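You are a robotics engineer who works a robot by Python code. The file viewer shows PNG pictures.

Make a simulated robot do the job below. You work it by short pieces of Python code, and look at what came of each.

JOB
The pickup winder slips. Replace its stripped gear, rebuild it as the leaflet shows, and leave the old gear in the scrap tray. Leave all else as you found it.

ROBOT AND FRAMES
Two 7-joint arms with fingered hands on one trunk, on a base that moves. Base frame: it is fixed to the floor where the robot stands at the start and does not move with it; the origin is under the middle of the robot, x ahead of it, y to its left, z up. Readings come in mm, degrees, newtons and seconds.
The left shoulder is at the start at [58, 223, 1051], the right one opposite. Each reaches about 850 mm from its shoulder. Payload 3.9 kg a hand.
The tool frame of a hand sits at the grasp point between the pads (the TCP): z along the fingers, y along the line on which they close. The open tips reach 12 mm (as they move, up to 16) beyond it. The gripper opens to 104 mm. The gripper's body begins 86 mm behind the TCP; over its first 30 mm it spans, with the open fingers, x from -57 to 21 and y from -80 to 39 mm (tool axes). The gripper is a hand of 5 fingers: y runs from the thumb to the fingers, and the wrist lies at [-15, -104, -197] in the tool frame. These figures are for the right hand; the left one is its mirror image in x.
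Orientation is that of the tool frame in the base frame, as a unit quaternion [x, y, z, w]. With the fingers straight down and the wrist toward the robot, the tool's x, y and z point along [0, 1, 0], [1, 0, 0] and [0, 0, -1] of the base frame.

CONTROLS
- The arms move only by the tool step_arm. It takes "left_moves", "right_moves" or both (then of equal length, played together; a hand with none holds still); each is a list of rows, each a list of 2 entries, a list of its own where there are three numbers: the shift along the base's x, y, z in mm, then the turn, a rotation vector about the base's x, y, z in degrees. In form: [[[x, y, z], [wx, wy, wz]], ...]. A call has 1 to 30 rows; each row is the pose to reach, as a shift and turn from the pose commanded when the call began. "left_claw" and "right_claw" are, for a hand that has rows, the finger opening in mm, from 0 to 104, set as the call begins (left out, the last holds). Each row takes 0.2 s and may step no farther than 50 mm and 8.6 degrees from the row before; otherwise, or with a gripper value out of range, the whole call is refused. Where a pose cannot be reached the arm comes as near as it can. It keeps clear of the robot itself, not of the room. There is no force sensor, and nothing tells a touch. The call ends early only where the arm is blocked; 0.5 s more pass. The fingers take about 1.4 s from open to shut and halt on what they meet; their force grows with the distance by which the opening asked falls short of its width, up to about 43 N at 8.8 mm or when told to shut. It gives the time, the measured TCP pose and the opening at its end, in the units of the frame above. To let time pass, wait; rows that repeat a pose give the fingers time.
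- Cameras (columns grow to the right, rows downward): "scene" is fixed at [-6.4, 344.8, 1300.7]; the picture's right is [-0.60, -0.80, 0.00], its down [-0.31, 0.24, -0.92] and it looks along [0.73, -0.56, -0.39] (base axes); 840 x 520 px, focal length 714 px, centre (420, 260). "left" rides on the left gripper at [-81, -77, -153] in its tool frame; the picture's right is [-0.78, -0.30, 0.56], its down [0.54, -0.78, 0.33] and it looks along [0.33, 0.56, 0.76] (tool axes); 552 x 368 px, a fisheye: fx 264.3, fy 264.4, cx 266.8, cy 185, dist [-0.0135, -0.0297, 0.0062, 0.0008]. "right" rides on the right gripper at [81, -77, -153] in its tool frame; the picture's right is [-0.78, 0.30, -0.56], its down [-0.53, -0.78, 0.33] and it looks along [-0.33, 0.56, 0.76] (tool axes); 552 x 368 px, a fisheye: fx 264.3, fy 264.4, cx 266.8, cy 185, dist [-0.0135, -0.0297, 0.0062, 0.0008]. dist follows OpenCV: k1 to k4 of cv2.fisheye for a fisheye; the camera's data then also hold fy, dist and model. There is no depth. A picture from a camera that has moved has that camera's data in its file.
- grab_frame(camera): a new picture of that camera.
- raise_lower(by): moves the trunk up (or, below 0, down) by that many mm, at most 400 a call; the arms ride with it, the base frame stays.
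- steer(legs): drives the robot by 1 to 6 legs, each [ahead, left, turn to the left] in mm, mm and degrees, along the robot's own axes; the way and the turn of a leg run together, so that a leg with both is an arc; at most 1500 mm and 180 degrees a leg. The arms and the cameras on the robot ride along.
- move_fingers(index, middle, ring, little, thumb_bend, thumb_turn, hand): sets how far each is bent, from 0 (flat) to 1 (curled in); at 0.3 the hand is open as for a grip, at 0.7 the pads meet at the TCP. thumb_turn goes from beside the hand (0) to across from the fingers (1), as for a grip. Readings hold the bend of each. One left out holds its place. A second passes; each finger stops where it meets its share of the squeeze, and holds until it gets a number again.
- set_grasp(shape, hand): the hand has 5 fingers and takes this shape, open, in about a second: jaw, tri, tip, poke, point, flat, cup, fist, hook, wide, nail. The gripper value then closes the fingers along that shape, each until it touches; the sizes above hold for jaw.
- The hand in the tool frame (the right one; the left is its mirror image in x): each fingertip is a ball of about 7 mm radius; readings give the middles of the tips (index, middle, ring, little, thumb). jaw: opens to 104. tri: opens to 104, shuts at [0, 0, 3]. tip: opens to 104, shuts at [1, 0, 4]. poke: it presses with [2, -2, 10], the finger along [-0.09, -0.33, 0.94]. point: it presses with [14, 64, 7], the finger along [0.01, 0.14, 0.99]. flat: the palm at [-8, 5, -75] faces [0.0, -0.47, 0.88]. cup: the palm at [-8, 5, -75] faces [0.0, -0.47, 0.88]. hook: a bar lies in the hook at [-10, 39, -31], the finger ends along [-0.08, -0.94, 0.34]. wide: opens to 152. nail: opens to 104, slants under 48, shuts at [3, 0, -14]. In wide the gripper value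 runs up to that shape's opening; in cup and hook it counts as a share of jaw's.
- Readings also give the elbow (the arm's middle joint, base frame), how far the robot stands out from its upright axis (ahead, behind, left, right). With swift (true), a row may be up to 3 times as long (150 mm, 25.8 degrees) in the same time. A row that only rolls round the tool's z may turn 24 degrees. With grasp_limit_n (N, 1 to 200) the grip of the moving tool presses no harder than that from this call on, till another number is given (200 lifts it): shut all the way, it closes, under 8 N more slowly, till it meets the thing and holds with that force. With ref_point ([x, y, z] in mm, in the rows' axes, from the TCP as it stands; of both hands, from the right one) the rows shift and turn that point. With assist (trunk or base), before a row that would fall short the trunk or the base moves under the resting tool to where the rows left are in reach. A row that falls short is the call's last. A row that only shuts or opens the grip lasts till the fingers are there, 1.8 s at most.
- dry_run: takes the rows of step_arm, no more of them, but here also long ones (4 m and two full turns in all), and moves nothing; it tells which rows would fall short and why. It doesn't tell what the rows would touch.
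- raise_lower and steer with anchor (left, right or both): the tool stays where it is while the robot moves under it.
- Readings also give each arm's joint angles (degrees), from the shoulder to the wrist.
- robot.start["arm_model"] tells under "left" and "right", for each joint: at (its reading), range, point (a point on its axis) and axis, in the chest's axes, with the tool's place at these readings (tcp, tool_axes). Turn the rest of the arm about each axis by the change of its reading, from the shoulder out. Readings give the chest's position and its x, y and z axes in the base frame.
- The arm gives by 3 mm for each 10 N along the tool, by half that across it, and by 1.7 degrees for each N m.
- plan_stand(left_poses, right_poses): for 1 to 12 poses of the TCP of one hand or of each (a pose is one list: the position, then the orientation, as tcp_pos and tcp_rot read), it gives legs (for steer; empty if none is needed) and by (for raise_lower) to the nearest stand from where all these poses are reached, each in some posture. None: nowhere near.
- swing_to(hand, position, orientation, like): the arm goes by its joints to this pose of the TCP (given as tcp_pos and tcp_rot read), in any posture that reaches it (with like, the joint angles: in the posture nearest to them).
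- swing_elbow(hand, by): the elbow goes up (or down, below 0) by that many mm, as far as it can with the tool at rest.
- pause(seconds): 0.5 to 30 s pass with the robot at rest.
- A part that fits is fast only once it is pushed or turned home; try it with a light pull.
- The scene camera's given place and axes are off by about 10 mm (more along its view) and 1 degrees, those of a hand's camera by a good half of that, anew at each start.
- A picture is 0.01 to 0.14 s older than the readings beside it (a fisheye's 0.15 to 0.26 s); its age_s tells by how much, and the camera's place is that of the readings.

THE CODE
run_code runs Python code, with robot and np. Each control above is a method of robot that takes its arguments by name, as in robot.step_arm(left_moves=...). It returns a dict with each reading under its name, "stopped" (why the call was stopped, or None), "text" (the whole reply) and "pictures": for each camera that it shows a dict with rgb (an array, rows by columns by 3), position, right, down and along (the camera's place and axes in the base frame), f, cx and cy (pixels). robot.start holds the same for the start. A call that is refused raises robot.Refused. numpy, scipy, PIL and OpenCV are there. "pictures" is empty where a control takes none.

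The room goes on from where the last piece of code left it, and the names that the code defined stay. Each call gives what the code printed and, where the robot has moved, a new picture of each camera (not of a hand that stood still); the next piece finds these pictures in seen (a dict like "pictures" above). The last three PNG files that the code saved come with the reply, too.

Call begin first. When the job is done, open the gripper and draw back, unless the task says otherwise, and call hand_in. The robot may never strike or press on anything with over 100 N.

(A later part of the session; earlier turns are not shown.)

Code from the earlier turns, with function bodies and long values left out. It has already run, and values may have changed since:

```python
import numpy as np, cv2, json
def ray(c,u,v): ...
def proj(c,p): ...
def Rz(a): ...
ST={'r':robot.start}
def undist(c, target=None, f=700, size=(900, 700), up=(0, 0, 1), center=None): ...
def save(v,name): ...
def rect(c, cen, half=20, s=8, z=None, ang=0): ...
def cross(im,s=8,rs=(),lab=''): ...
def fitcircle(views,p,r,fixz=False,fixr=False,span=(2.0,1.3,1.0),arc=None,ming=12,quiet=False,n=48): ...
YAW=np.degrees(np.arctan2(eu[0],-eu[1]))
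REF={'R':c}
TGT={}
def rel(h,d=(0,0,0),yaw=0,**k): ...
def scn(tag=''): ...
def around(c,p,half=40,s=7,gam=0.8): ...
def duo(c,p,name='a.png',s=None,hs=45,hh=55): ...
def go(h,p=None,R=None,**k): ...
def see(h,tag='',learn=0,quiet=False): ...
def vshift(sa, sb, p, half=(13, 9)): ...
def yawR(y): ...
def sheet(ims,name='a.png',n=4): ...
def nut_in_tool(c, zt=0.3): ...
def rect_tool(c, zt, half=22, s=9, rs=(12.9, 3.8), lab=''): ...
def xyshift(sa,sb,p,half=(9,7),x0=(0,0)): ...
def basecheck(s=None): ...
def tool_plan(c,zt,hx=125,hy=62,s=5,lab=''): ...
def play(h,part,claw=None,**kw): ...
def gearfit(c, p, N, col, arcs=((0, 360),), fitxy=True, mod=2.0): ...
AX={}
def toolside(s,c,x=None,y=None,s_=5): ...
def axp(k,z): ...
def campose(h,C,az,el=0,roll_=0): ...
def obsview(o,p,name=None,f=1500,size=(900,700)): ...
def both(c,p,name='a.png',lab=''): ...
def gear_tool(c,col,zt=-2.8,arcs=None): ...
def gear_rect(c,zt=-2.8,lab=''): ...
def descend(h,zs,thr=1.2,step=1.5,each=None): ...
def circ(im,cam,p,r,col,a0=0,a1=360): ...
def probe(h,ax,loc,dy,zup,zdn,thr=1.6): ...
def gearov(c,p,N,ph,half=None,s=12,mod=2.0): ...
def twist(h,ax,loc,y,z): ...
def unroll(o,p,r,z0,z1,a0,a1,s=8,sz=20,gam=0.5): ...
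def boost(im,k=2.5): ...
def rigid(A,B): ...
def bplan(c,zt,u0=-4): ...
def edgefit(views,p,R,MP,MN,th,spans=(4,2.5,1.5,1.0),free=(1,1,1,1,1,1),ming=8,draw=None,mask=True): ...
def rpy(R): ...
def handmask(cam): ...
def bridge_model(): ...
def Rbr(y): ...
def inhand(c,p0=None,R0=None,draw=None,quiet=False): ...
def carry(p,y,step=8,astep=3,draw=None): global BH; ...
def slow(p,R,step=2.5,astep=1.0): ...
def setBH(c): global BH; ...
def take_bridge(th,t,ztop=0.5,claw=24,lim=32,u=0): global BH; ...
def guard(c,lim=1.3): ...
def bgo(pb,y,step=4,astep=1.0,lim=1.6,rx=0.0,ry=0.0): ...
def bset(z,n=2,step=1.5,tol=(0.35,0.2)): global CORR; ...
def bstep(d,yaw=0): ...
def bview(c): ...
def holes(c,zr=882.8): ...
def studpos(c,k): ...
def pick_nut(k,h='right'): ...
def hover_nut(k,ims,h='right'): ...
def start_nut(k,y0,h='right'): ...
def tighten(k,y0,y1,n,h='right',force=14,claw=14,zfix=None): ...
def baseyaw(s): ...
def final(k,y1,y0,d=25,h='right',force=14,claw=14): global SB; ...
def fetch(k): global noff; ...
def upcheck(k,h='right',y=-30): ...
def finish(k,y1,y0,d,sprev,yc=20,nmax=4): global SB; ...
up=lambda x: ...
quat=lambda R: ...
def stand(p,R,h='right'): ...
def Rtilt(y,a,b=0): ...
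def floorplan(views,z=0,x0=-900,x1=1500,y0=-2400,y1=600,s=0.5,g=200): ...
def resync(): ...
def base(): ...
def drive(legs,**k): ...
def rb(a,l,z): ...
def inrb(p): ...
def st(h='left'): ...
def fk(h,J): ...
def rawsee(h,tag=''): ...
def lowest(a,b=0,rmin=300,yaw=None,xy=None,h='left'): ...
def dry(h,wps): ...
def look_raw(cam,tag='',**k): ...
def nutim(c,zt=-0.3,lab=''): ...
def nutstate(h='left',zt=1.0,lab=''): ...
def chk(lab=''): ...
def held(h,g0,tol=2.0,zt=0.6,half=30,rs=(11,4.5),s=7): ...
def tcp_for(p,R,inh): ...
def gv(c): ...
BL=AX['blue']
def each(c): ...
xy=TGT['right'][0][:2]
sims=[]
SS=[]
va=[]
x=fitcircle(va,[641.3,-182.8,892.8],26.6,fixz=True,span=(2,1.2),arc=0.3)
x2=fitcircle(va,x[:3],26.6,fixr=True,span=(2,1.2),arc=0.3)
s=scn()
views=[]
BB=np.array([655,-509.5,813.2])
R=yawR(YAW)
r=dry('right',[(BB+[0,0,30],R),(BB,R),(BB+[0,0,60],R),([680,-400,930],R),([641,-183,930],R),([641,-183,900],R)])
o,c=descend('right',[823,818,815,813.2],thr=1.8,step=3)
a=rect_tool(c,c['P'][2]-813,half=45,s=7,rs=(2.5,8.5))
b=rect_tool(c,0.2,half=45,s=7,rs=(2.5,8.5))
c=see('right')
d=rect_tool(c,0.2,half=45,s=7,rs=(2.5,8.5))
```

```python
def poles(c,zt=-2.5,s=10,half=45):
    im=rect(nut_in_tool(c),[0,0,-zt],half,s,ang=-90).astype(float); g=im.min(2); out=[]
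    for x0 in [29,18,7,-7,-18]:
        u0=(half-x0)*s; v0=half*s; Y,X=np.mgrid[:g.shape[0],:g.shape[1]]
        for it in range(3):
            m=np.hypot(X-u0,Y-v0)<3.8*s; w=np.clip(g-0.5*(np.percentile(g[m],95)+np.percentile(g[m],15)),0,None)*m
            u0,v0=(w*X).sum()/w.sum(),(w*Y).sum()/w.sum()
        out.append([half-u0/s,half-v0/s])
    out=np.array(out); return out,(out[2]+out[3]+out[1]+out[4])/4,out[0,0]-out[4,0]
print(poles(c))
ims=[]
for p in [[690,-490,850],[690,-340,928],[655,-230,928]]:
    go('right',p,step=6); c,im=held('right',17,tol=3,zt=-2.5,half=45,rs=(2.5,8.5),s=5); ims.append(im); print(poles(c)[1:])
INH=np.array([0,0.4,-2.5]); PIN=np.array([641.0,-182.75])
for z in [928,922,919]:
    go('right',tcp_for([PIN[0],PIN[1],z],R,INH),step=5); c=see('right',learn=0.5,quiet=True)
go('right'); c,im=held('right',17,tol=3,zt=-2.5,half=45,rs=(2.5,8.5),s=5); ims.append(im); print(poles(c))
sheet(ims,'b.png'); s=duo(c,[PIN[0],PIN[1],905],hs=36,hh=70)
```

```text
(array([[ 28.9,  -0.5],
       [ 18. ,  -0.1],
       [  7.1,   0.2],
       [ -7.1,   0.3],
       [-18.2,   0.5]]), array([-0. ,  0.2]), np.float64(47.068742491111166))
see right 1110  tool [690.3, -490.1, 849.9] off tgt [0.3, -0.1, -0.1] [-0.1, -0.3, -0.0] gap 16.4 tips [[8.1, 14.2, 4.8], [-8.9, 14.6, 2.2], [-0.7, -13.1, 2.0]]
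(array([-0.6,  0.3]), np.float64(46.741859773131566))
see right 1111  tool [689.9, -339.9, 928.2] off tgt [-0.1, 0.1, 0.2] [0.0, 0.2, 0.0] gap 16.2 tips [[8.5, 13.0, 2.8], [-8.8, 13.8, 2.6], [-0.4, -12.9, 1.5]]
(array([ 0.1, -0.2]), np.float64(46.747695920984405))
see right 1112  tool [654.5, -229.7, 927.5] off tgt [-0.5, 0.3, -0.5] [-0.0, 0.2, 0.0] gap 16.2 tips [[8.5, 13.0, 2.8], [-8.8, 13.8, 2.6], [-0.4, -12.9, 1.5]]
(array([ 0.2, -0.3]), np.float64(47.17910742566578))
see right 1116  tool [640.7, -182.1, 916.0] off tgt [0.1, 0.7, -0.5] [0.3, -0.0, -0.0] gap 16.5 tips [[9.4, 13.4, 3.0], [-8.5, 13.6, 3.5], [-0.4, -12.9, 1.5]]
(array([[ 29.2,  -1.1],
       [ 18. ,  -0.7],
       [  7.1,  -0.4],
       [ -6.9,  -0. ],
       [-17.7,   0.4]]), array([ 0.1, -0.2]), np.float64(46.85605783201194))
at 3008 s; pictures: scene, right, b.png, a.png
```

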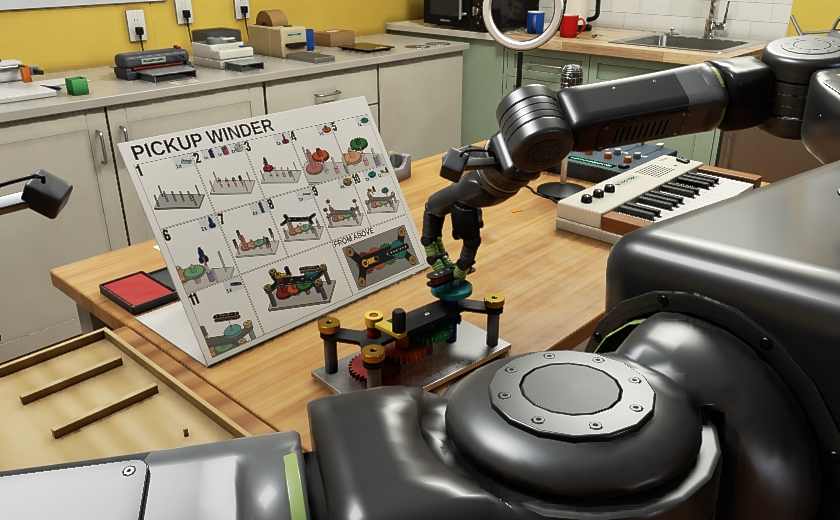

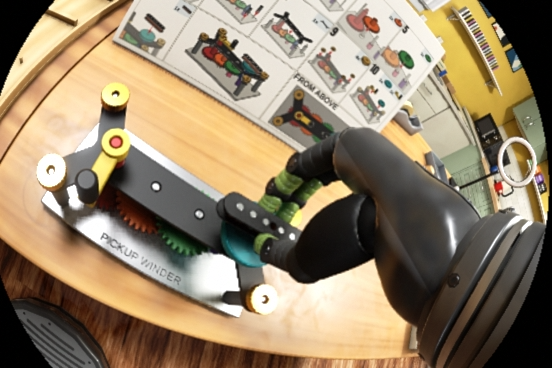

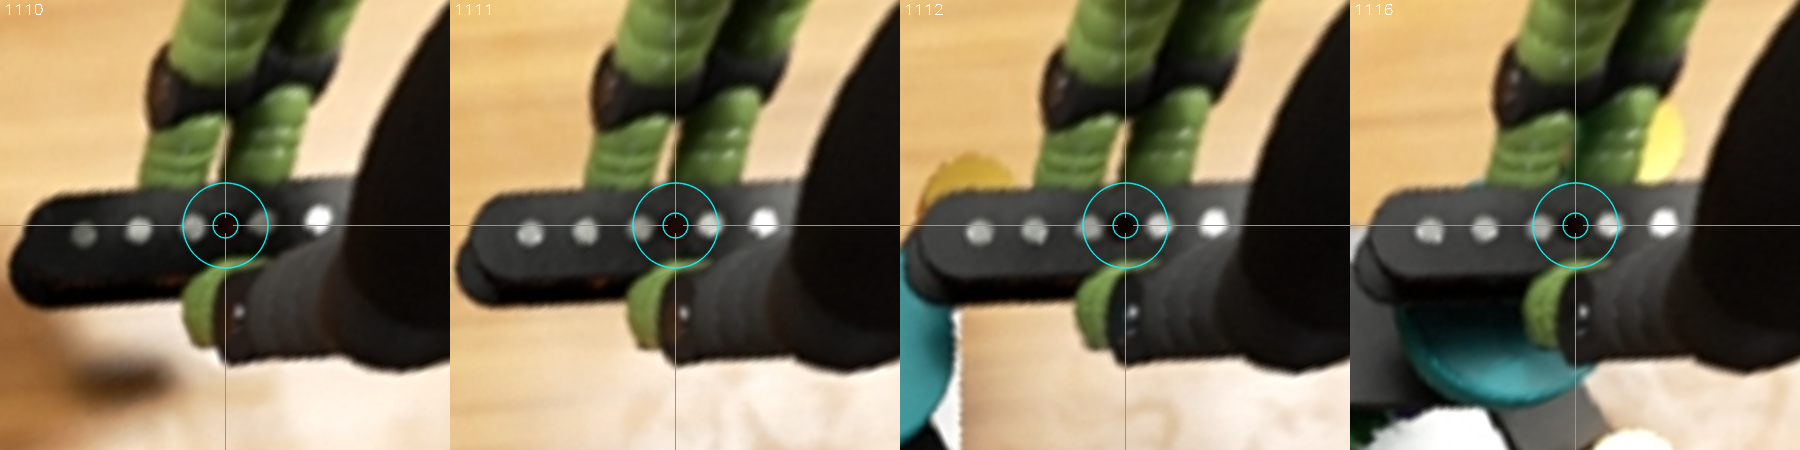

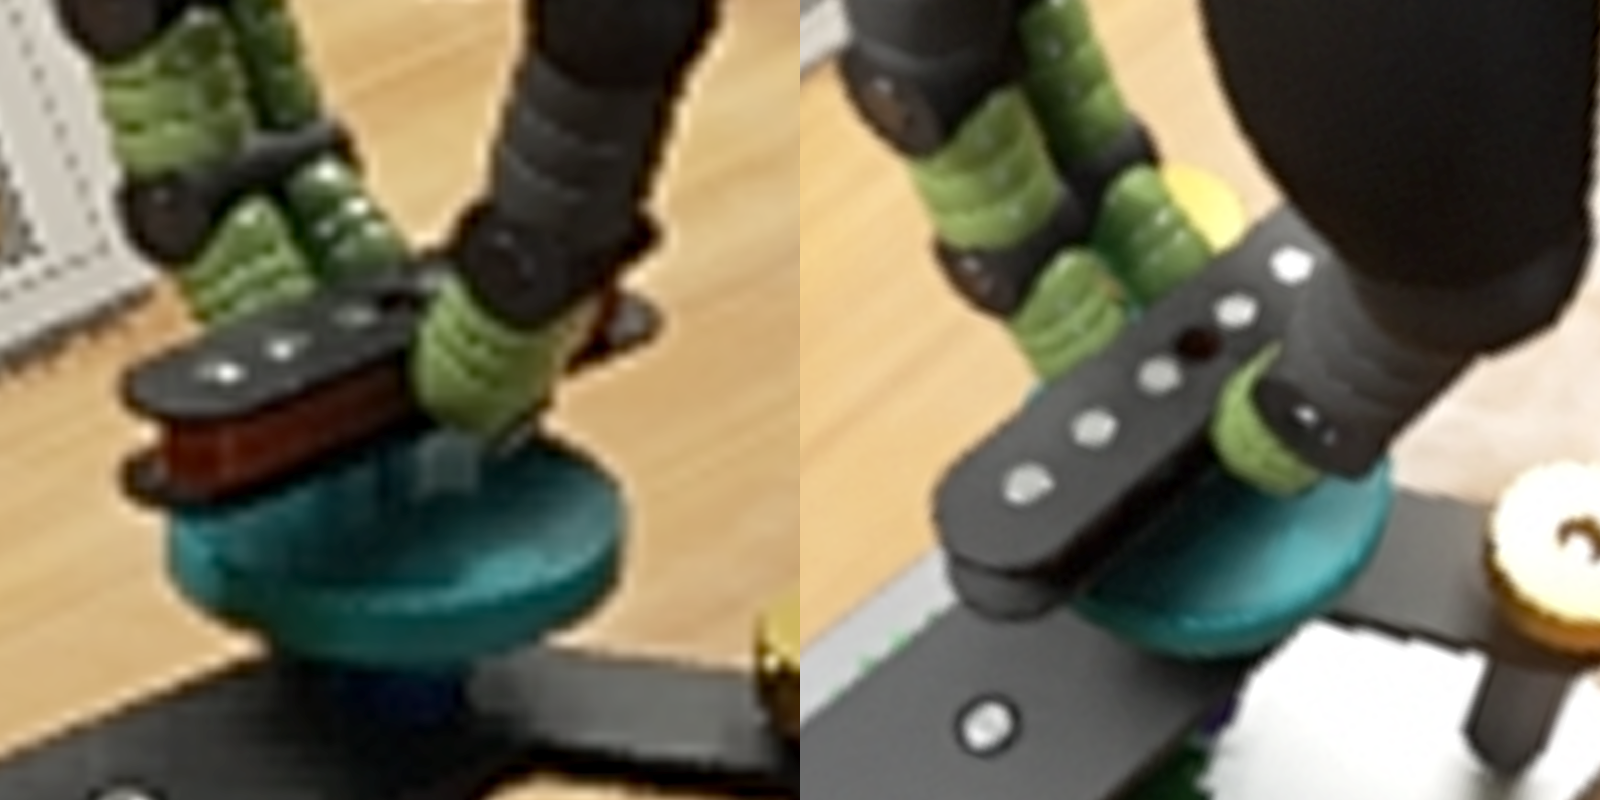

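```python
def tri2(cams,uvs):
    A=np.zeros((3,3)); b=np.zeros(3); rs=[]
    for cc,uv in zip(cams,uvs):
        d=ray(cc,*uv); d=d/np.linalg.norm(d); M=np.eye(3)-np.outer(d,d); A+=M; b+=M@cc['position']; rs.append((M,cc['position']))
    p=np.linalg.solve(A,b); return p,np.linalg.norm(rs[0][0]@(p-rs[0][1]))
P,m,L=poles(c)
u0,v0=proj(s,np.array([PIN[0],PIN[1],905.]))
k=400/36
for (px,py),q in zip([(222,371),(286,346),(352,314),(397,300)],[P[0],P[1],P[2],m]):
    w=c['P']+c['R']@np.r_[q,-2.5]
    p,e=tri2([s,c],[(u0+(px-400)/k,v0+(py-400)/k),proj(c,w)])
    print(np.round(p,1),round(e,2),'in tool',np.round(c['R'].T@(p-c['P']),1),'pred px',np.round((proj(s,w)-[u0,v0])*k+400))
# draw the model on both pictures
def bobmodel(zt):
    t=np.radians(np.arange(-90,91,10.)); o=np.r_[np.c_[32.5+8.7*np.cos(t),8.7*np.sin(t)],np.c_[np.arange(30,-31,-3.),np.full(21,8.7)]]; o=np.r_[o,-o]
    return np.c_[o,np.full(len(o),zt)]
va=undist(s,[PIN[0],PIN[1],910],f=8000,size=(800,700)); vb=undist(c,[PIN[0],PIN[1],910],f=1500,size=(800,700))
for v in (va,vb):
    v['rgb']=(255*(v['rgb']/255.)**0.6).astype(np.uint8)
    for zt,col in [(-2.5,(0,255,0)),(10,(255,255,0))]:
        for q in proj(v,c['P']+(bobmodel(zt)@Rz(-1.8).T+[0.1,-0.2,0])@c['R'].T): cv2.circle(v['rgb'],(int(q[0]),int(q[1])),1,col,-1)
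    circ(v['rgb'],v,[PIN[0],PIN[1],892.6],26.6,(255,0,0))
save(np.hstack([va['rgb'],vb['rgb']]),'a.png')
```

```text
[ 637.  -153.4  918.4] 0.26 in tool [28.9 -1.2 -2.2] pred px [218. 369.]
[ 639.1 -164.5  917.6] 0.08 in tool [17.6 -0.1 -1.5] pred px [288. 340.]
[ 639.9 -174.9  918.4] 0.27 in tool [ 7.2 -0.2 -2.3] pred px [357. 313.]
[ 641.1 -182.3  917.7] 0.14 in tool [-0.2  0.3 -1.7] pred px [400. 296.]
at 3008 s; pictures: a.png
```

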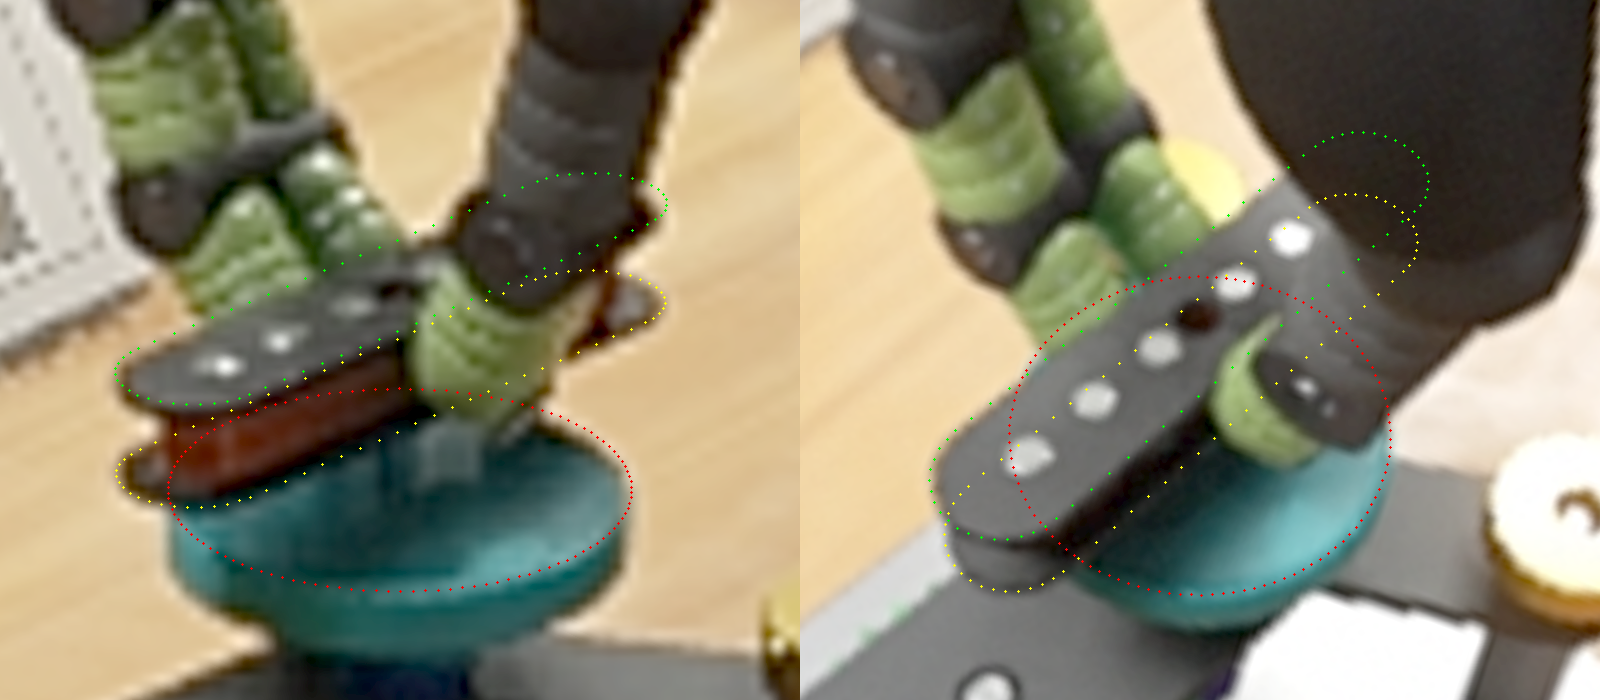

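```python
ims=[]
def each(c):
    P,m,L=poles(c); print('bob',np.round(m,1).tolist(),round(L,1),'slope',round(P[0,1]-P[4,1],1),'gap',ST['r']['right_finger_gap'],'P',np.round(c['P'],1).tolist()); ims.append(rect_tool(c,-2.5,half=36,s=5,rs=(2.5,8.5)))
rel('right',[0.2,-0.4,-2.5],step=2)
o,c=descend('right',[912,910,908,906,904.5],thr=0.9,step=2,each=each)
sheet(ims,'b.png',n=5); s=duo(c,[PIN[0],PIN[1],900],hs=36,hh=70)
```

```text
z 912: [0.4, 0.4, 0.6]; bob [0.1, -0.2] 46.9 slope -1.6 gap 16.5 P [641.2, -182.8, 912.6]
z 910: [-0.2, 0.3, -0.5]; bob [0.1, -0.2] 46.9 slope -1.5 gap 16.5 P [640.6, -182.9, 909.5]
z 908: [0.2, 0.3, 0.2]; bob [0.1, -0.2] 46.9 slope -1.6 gap 16.5 P [641.0, -182.9, 908.2]
z 906: [-0.1, -0.3, 0.2]; bob [0.1, -0.2] 46.9 slope -1.6 gap 16.5 P [640.7, -183.4, 906.2]
z 904.5: [-0.1, 0.4, -0.4]; bob [0.1, -0.2] 47.0 slope -1.9 gap 16.5 P [640.7, -182.8, 904.1]
at 3014 s; pictures: scene, right, b.png, a.png
```

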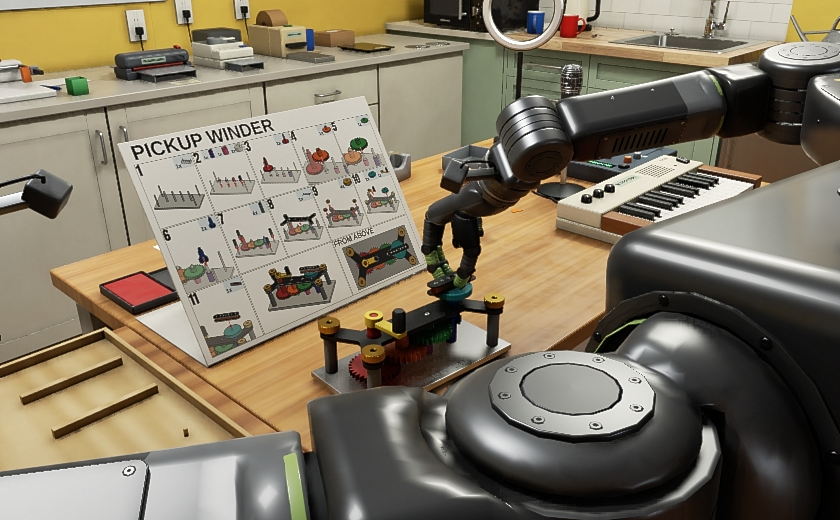

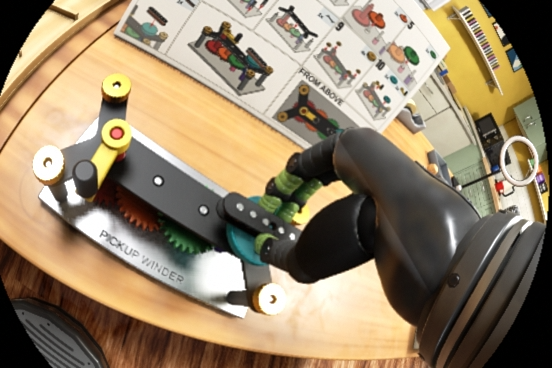

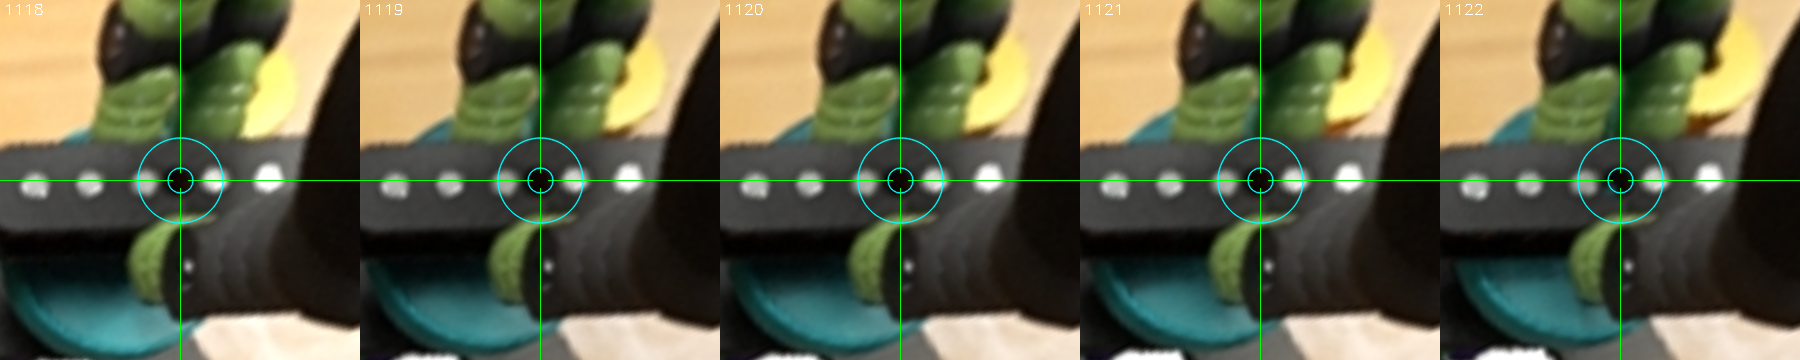

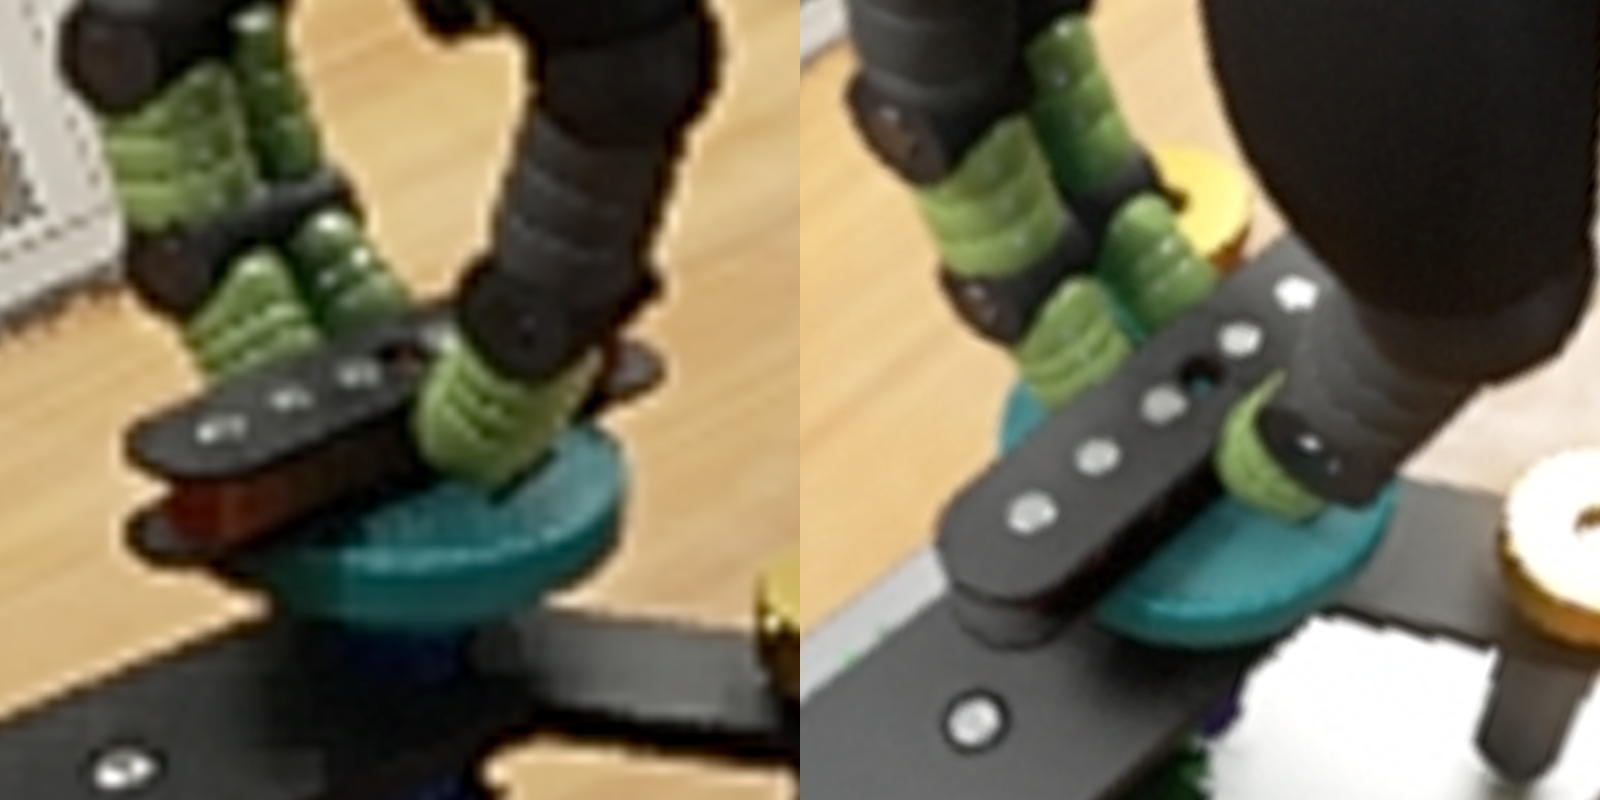

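```python
ims=[]; xy=TGT['right'][0][:2]
o,c=descend('right',[903,901.7,900.5,899.5],thr=2.3,step=1.5,each=each)
sims=[]; SS=[]
for z in [903.2,906.5]:
    go('right',np.r_[xy,z],step=1.5); c=see('right',quiet=True); each(c); s=scn(); SS.append(s); a=around(s,[BL[0],BL[1],882],40,10); sims.append((255*(a/255.)**0.7).astype(np.uint8))
print('platter',vshift(SS[0],SS[1],np.array([BL[0]-22,BL[1]+12,888]),(8,4)),'bobbin',vshift(SS[0],SS[1],np.array([637,-150,902]),(8,6)))
sheet(sims,'b.png',n=2)
```

```text
z 903: [0.1, 0.6, 1.0]; bob [0.1, -0.2] 47.0 slope -1.9 gap 16.5 P [640.9, -182.6, 904.0]
z 901.7: [0.0, 0.3, 2.1]; bob [0.1, -0.1] 47.1 slope -1.7 gap 16.5 P [640.8, -182.8, 903.8]
z 900.5: [0.3, 0.5, 3.4]; bob [0.1, -0.2] 47.1 slope -1.2 gap 16.5 P [641.1, -182.7, 903.9]
CONTACT
bob [0.2, -0.2] 46.8 slope -1.1 gap 16.3 P [640.4, -182.9, 904.0]
bob [0.3, -0.3] 47.2 slope -1.0 gap 16.2 P [641.2, -183.0, 906.2]
platter (2.7, np.float64(0.95)) bobbin (2.35, np.float64(0.96))
at 3020 s; pictures: scene, b.png
```

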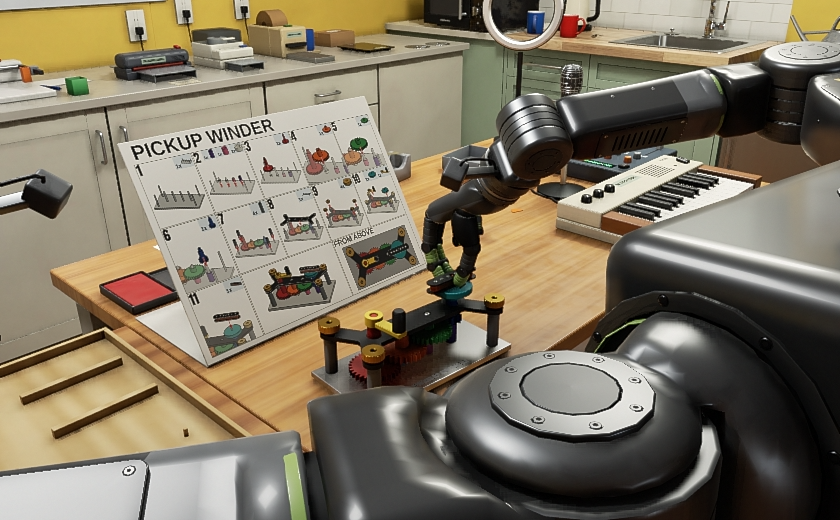

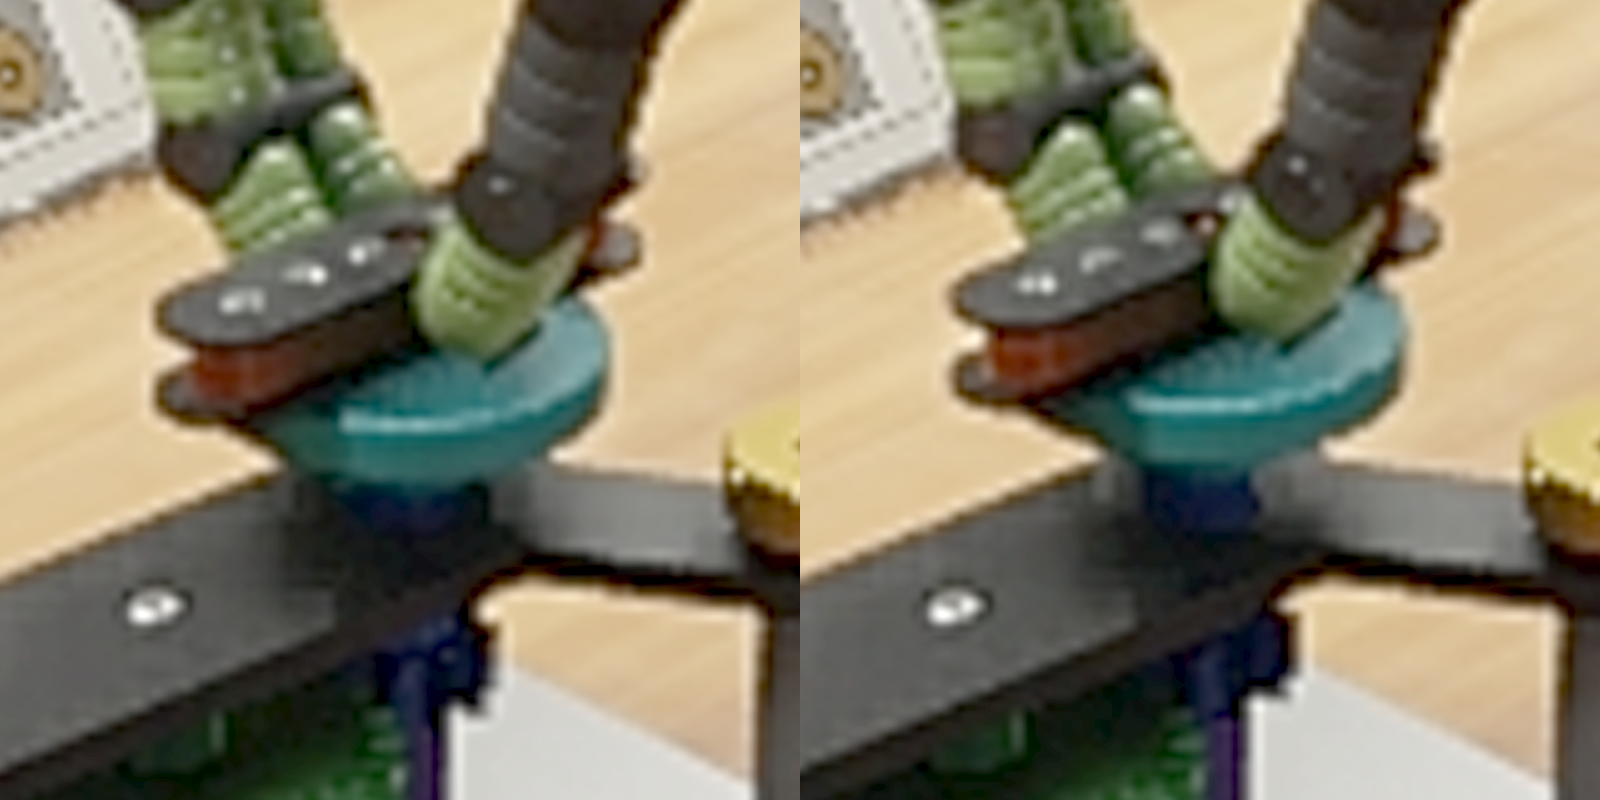

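```python
go('right',np.r_[xy,902],step=1.5); go('right',np.r_[xy,904.6],step=1.5); go('right',claw=32); c=see('right')
rel('right',[0,0,45],step=6); cb=see('right'); s=scn()
a=around(s,[641.3,-182.8,890],45,9); b=around(REF['scene'],[642,-182.3,890],45,9); save(np.hstack([a,b]),'b.png')
save(cross(rect(cb,[641,-182.75,905.5],50,8,ang=YAW),8,(2.5,),str(cb['id'])),'a.png')
```

```text
see right 1131  tool [640.6, -183.3, 904.2] off tgt [-0.2, -0.1, -0.4] [0.3, -0.0, -0.0] gap 34.4 tips [[8.7, 23.4, 4.3], [-8.2, 21.8, 4.3], [0.0, -23.3, 3.3]]
see right 1132  tool [641.4, -183.1, 949.0] off tgt [0.6, 0.1, -0.6] [0.3, -0.0, -0.0] gap 34.4 tips [[8.7, 23.4, 4.3], [-8.2, 21.8, 4.3], [0.0, -23.3, 3.3]]
at 3026 s; pictures: scene, right, b.png, a.png
```

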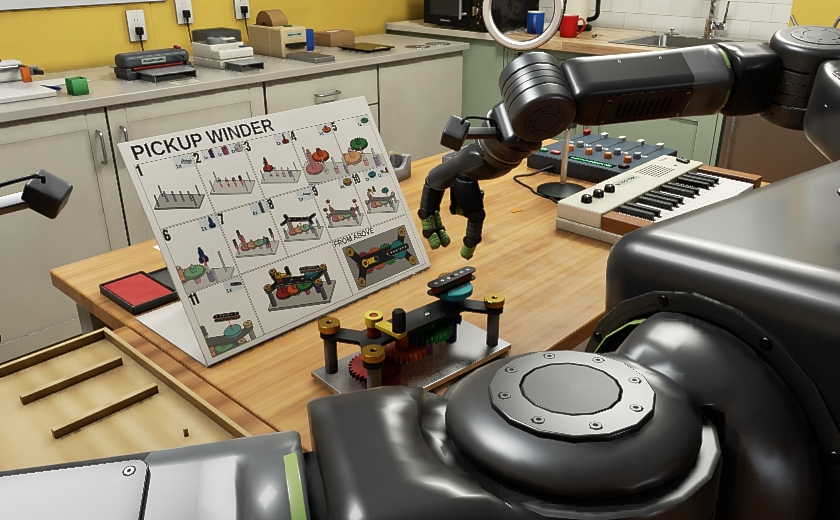

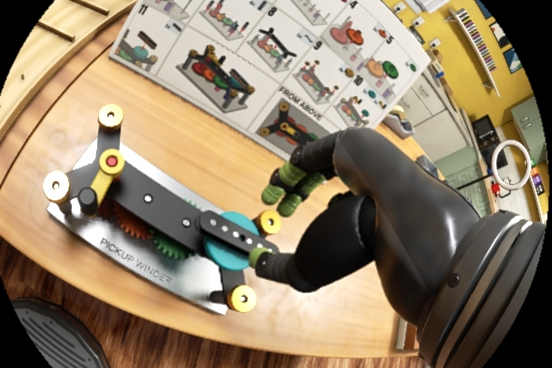

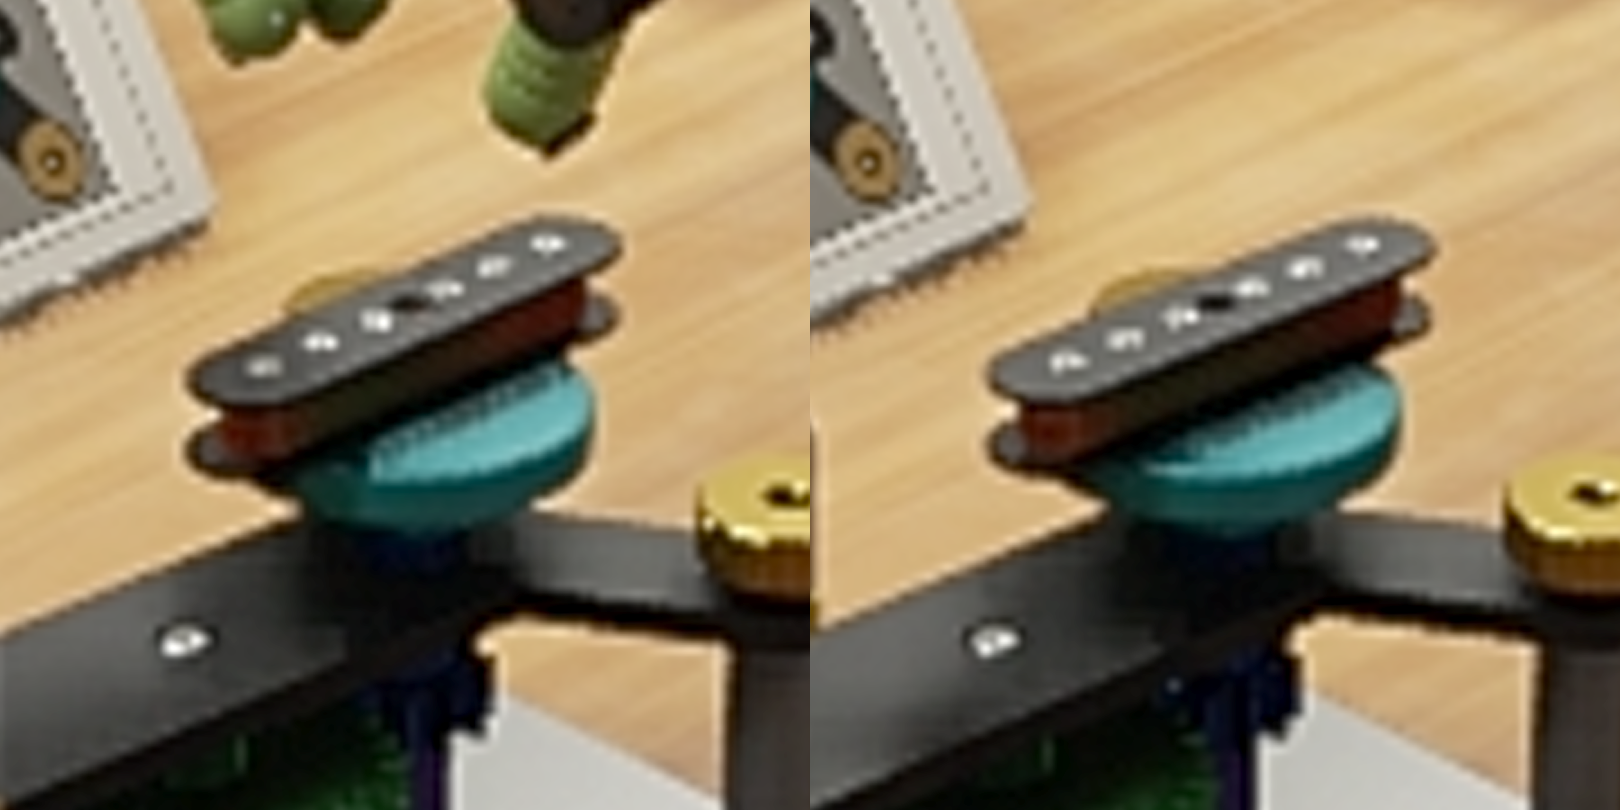

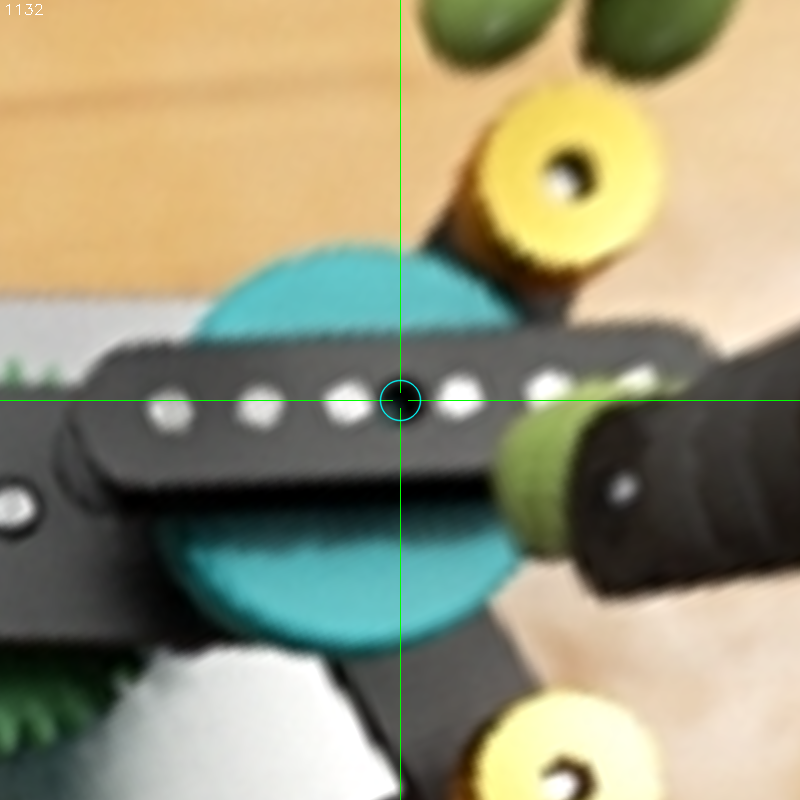

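```python
go('right',[605,-80,960],yawR(0),step=15,claw=44); c=see('right',learn=0.5); s=scn()
RED=AX['red'][:2]
def knob(th,z,r=41): return np.r_[RED+r*np.array([np.cos(np.radians(th)),np.sin(np.radians(th))]),z]
va=undist(s,knob(195,905),f=7000,size=(800,700)); vb=undist(c,knob(195,905),f=1700,size=(800,700))
for v in (va,vb):
    v['rgb']=(255*(v['rgb']/255.)**0.6).astype(np.uint8)
    circ(v['rgb'],v,knob(195,917),7.5,(255,0,0)); circ(v['rgb'],v,np.r_[RED,895.3],11,(0,0,255)); circ(v['rgb'],v,knob(195,891.5),7.5,(255,0,0))
save(np.hstack([va['rgb'],vb['rgb']]),'a.png'); print(c['tips'])
```

```text
see right 1134  tool [605.8, -78.9, 959.4] off tgt [0.8, 1.1, -0.6] [0.2, -0.3, -0.1] gap 45.2 tips [[8.2, 29.0, 4.0], [-8.4, 29.1, 4.2], [0.9, -29.8, 2.6]]
[[  8.2  29.    4. ]
 [ -8.4  29.1   4.2]
 [-25.1  -6.4 -55.3]
 [-37.3  -8.3 -62.5]
 [  0.9 -29.8   2.6]]
at 3028 s; pictures: scene, right, a.png
```

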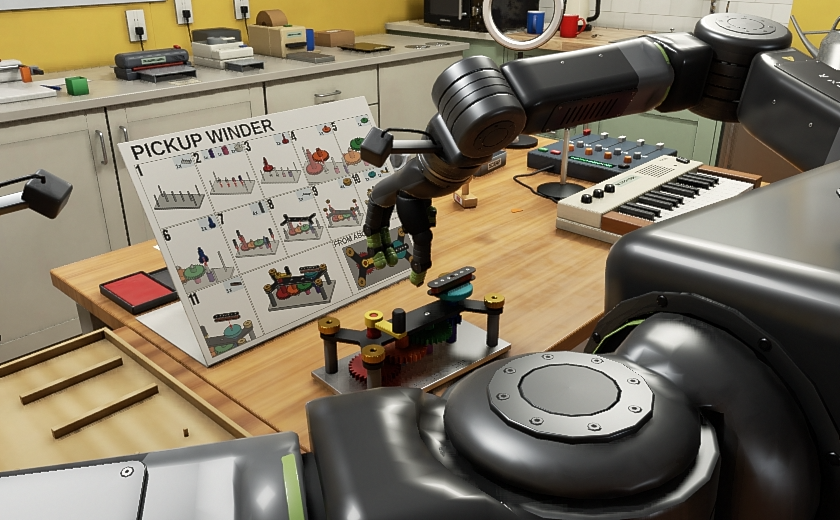

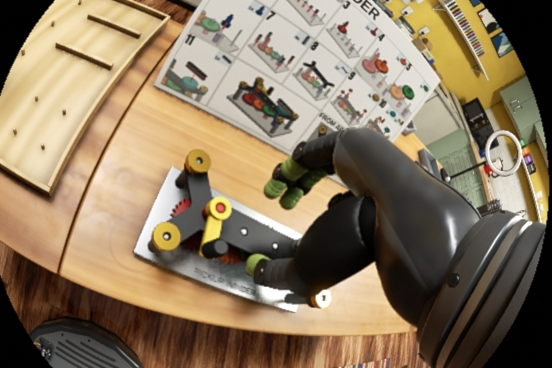

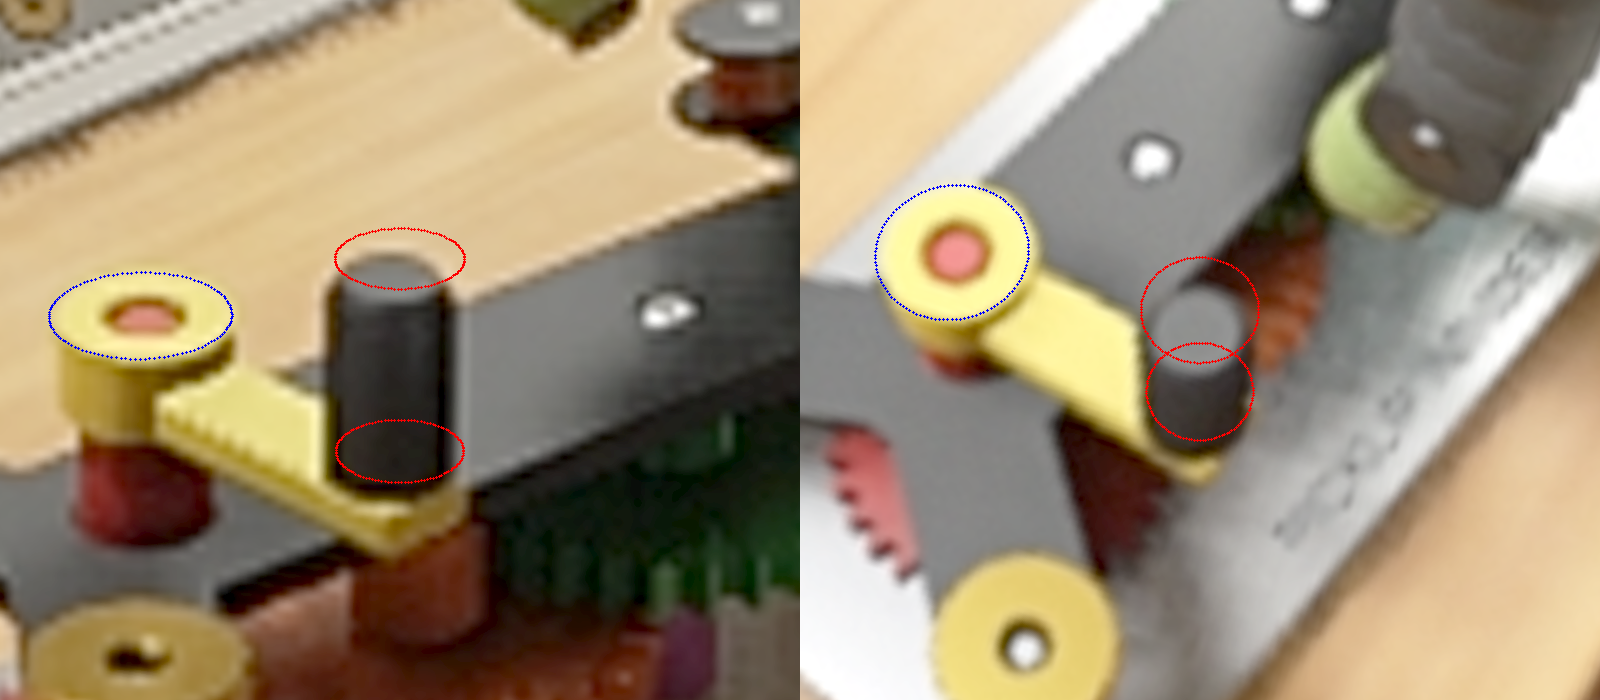

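```python
R=yawR(0); TH=np.array([0.9,-29.8,0])
def thumb_at(th,z=910): return knob(th,z,41.5)-R@TH
r=dry('right',[(thumb_at(158,935),R),(thumb_at(158),R),(thumb_at(200),R),(thumb_at(255),R)]); print(r); assert 'every row' in r
go('right',thumb_at(158,935),R,step=8); c=see('right',learn=0.5,quiet=True)
o,c=descend('right',[922,915,910],thr=1.5,step=3); assert o
def topv(c): 
    im=rect(c,[636,-120,905.5],(62,125),3,ang=YAW); return cv2.putText(im,str(c['id']),(2,12),0,0.5,(255,0,0),1)
ims=[topv(c)]
for th in [166,171,174,177,180]:
    go('right',thumb_at(th),step=1.2); c=see('right',quiet=True); print(th,np.round(c['P']-TGT['right'][0],1)); ims.append(topv(c))
    if np.abs(c['P']-TGT['right'][0]).max()>1.6: print('RESISTS'); break
sheet(ims,'b.png',n=2)
```

```text
every row is in reach
z 922: [-0.3, 0.1, 0.1]; z 915: [0.2, -0.1, 0.2]; z 910: [-0.4, 0.1, 0.2]; 
166 [-0.4 -0.1 -0.5]
171 [-0.6 -0.8  0.3]
174 [-0.3 -0.5  0. ]
177 [-0.2 -0.5 -0.5]
180 [-0.2 -1.3  0.3]
at 3043 s; pictures: scene, right, b.png
```

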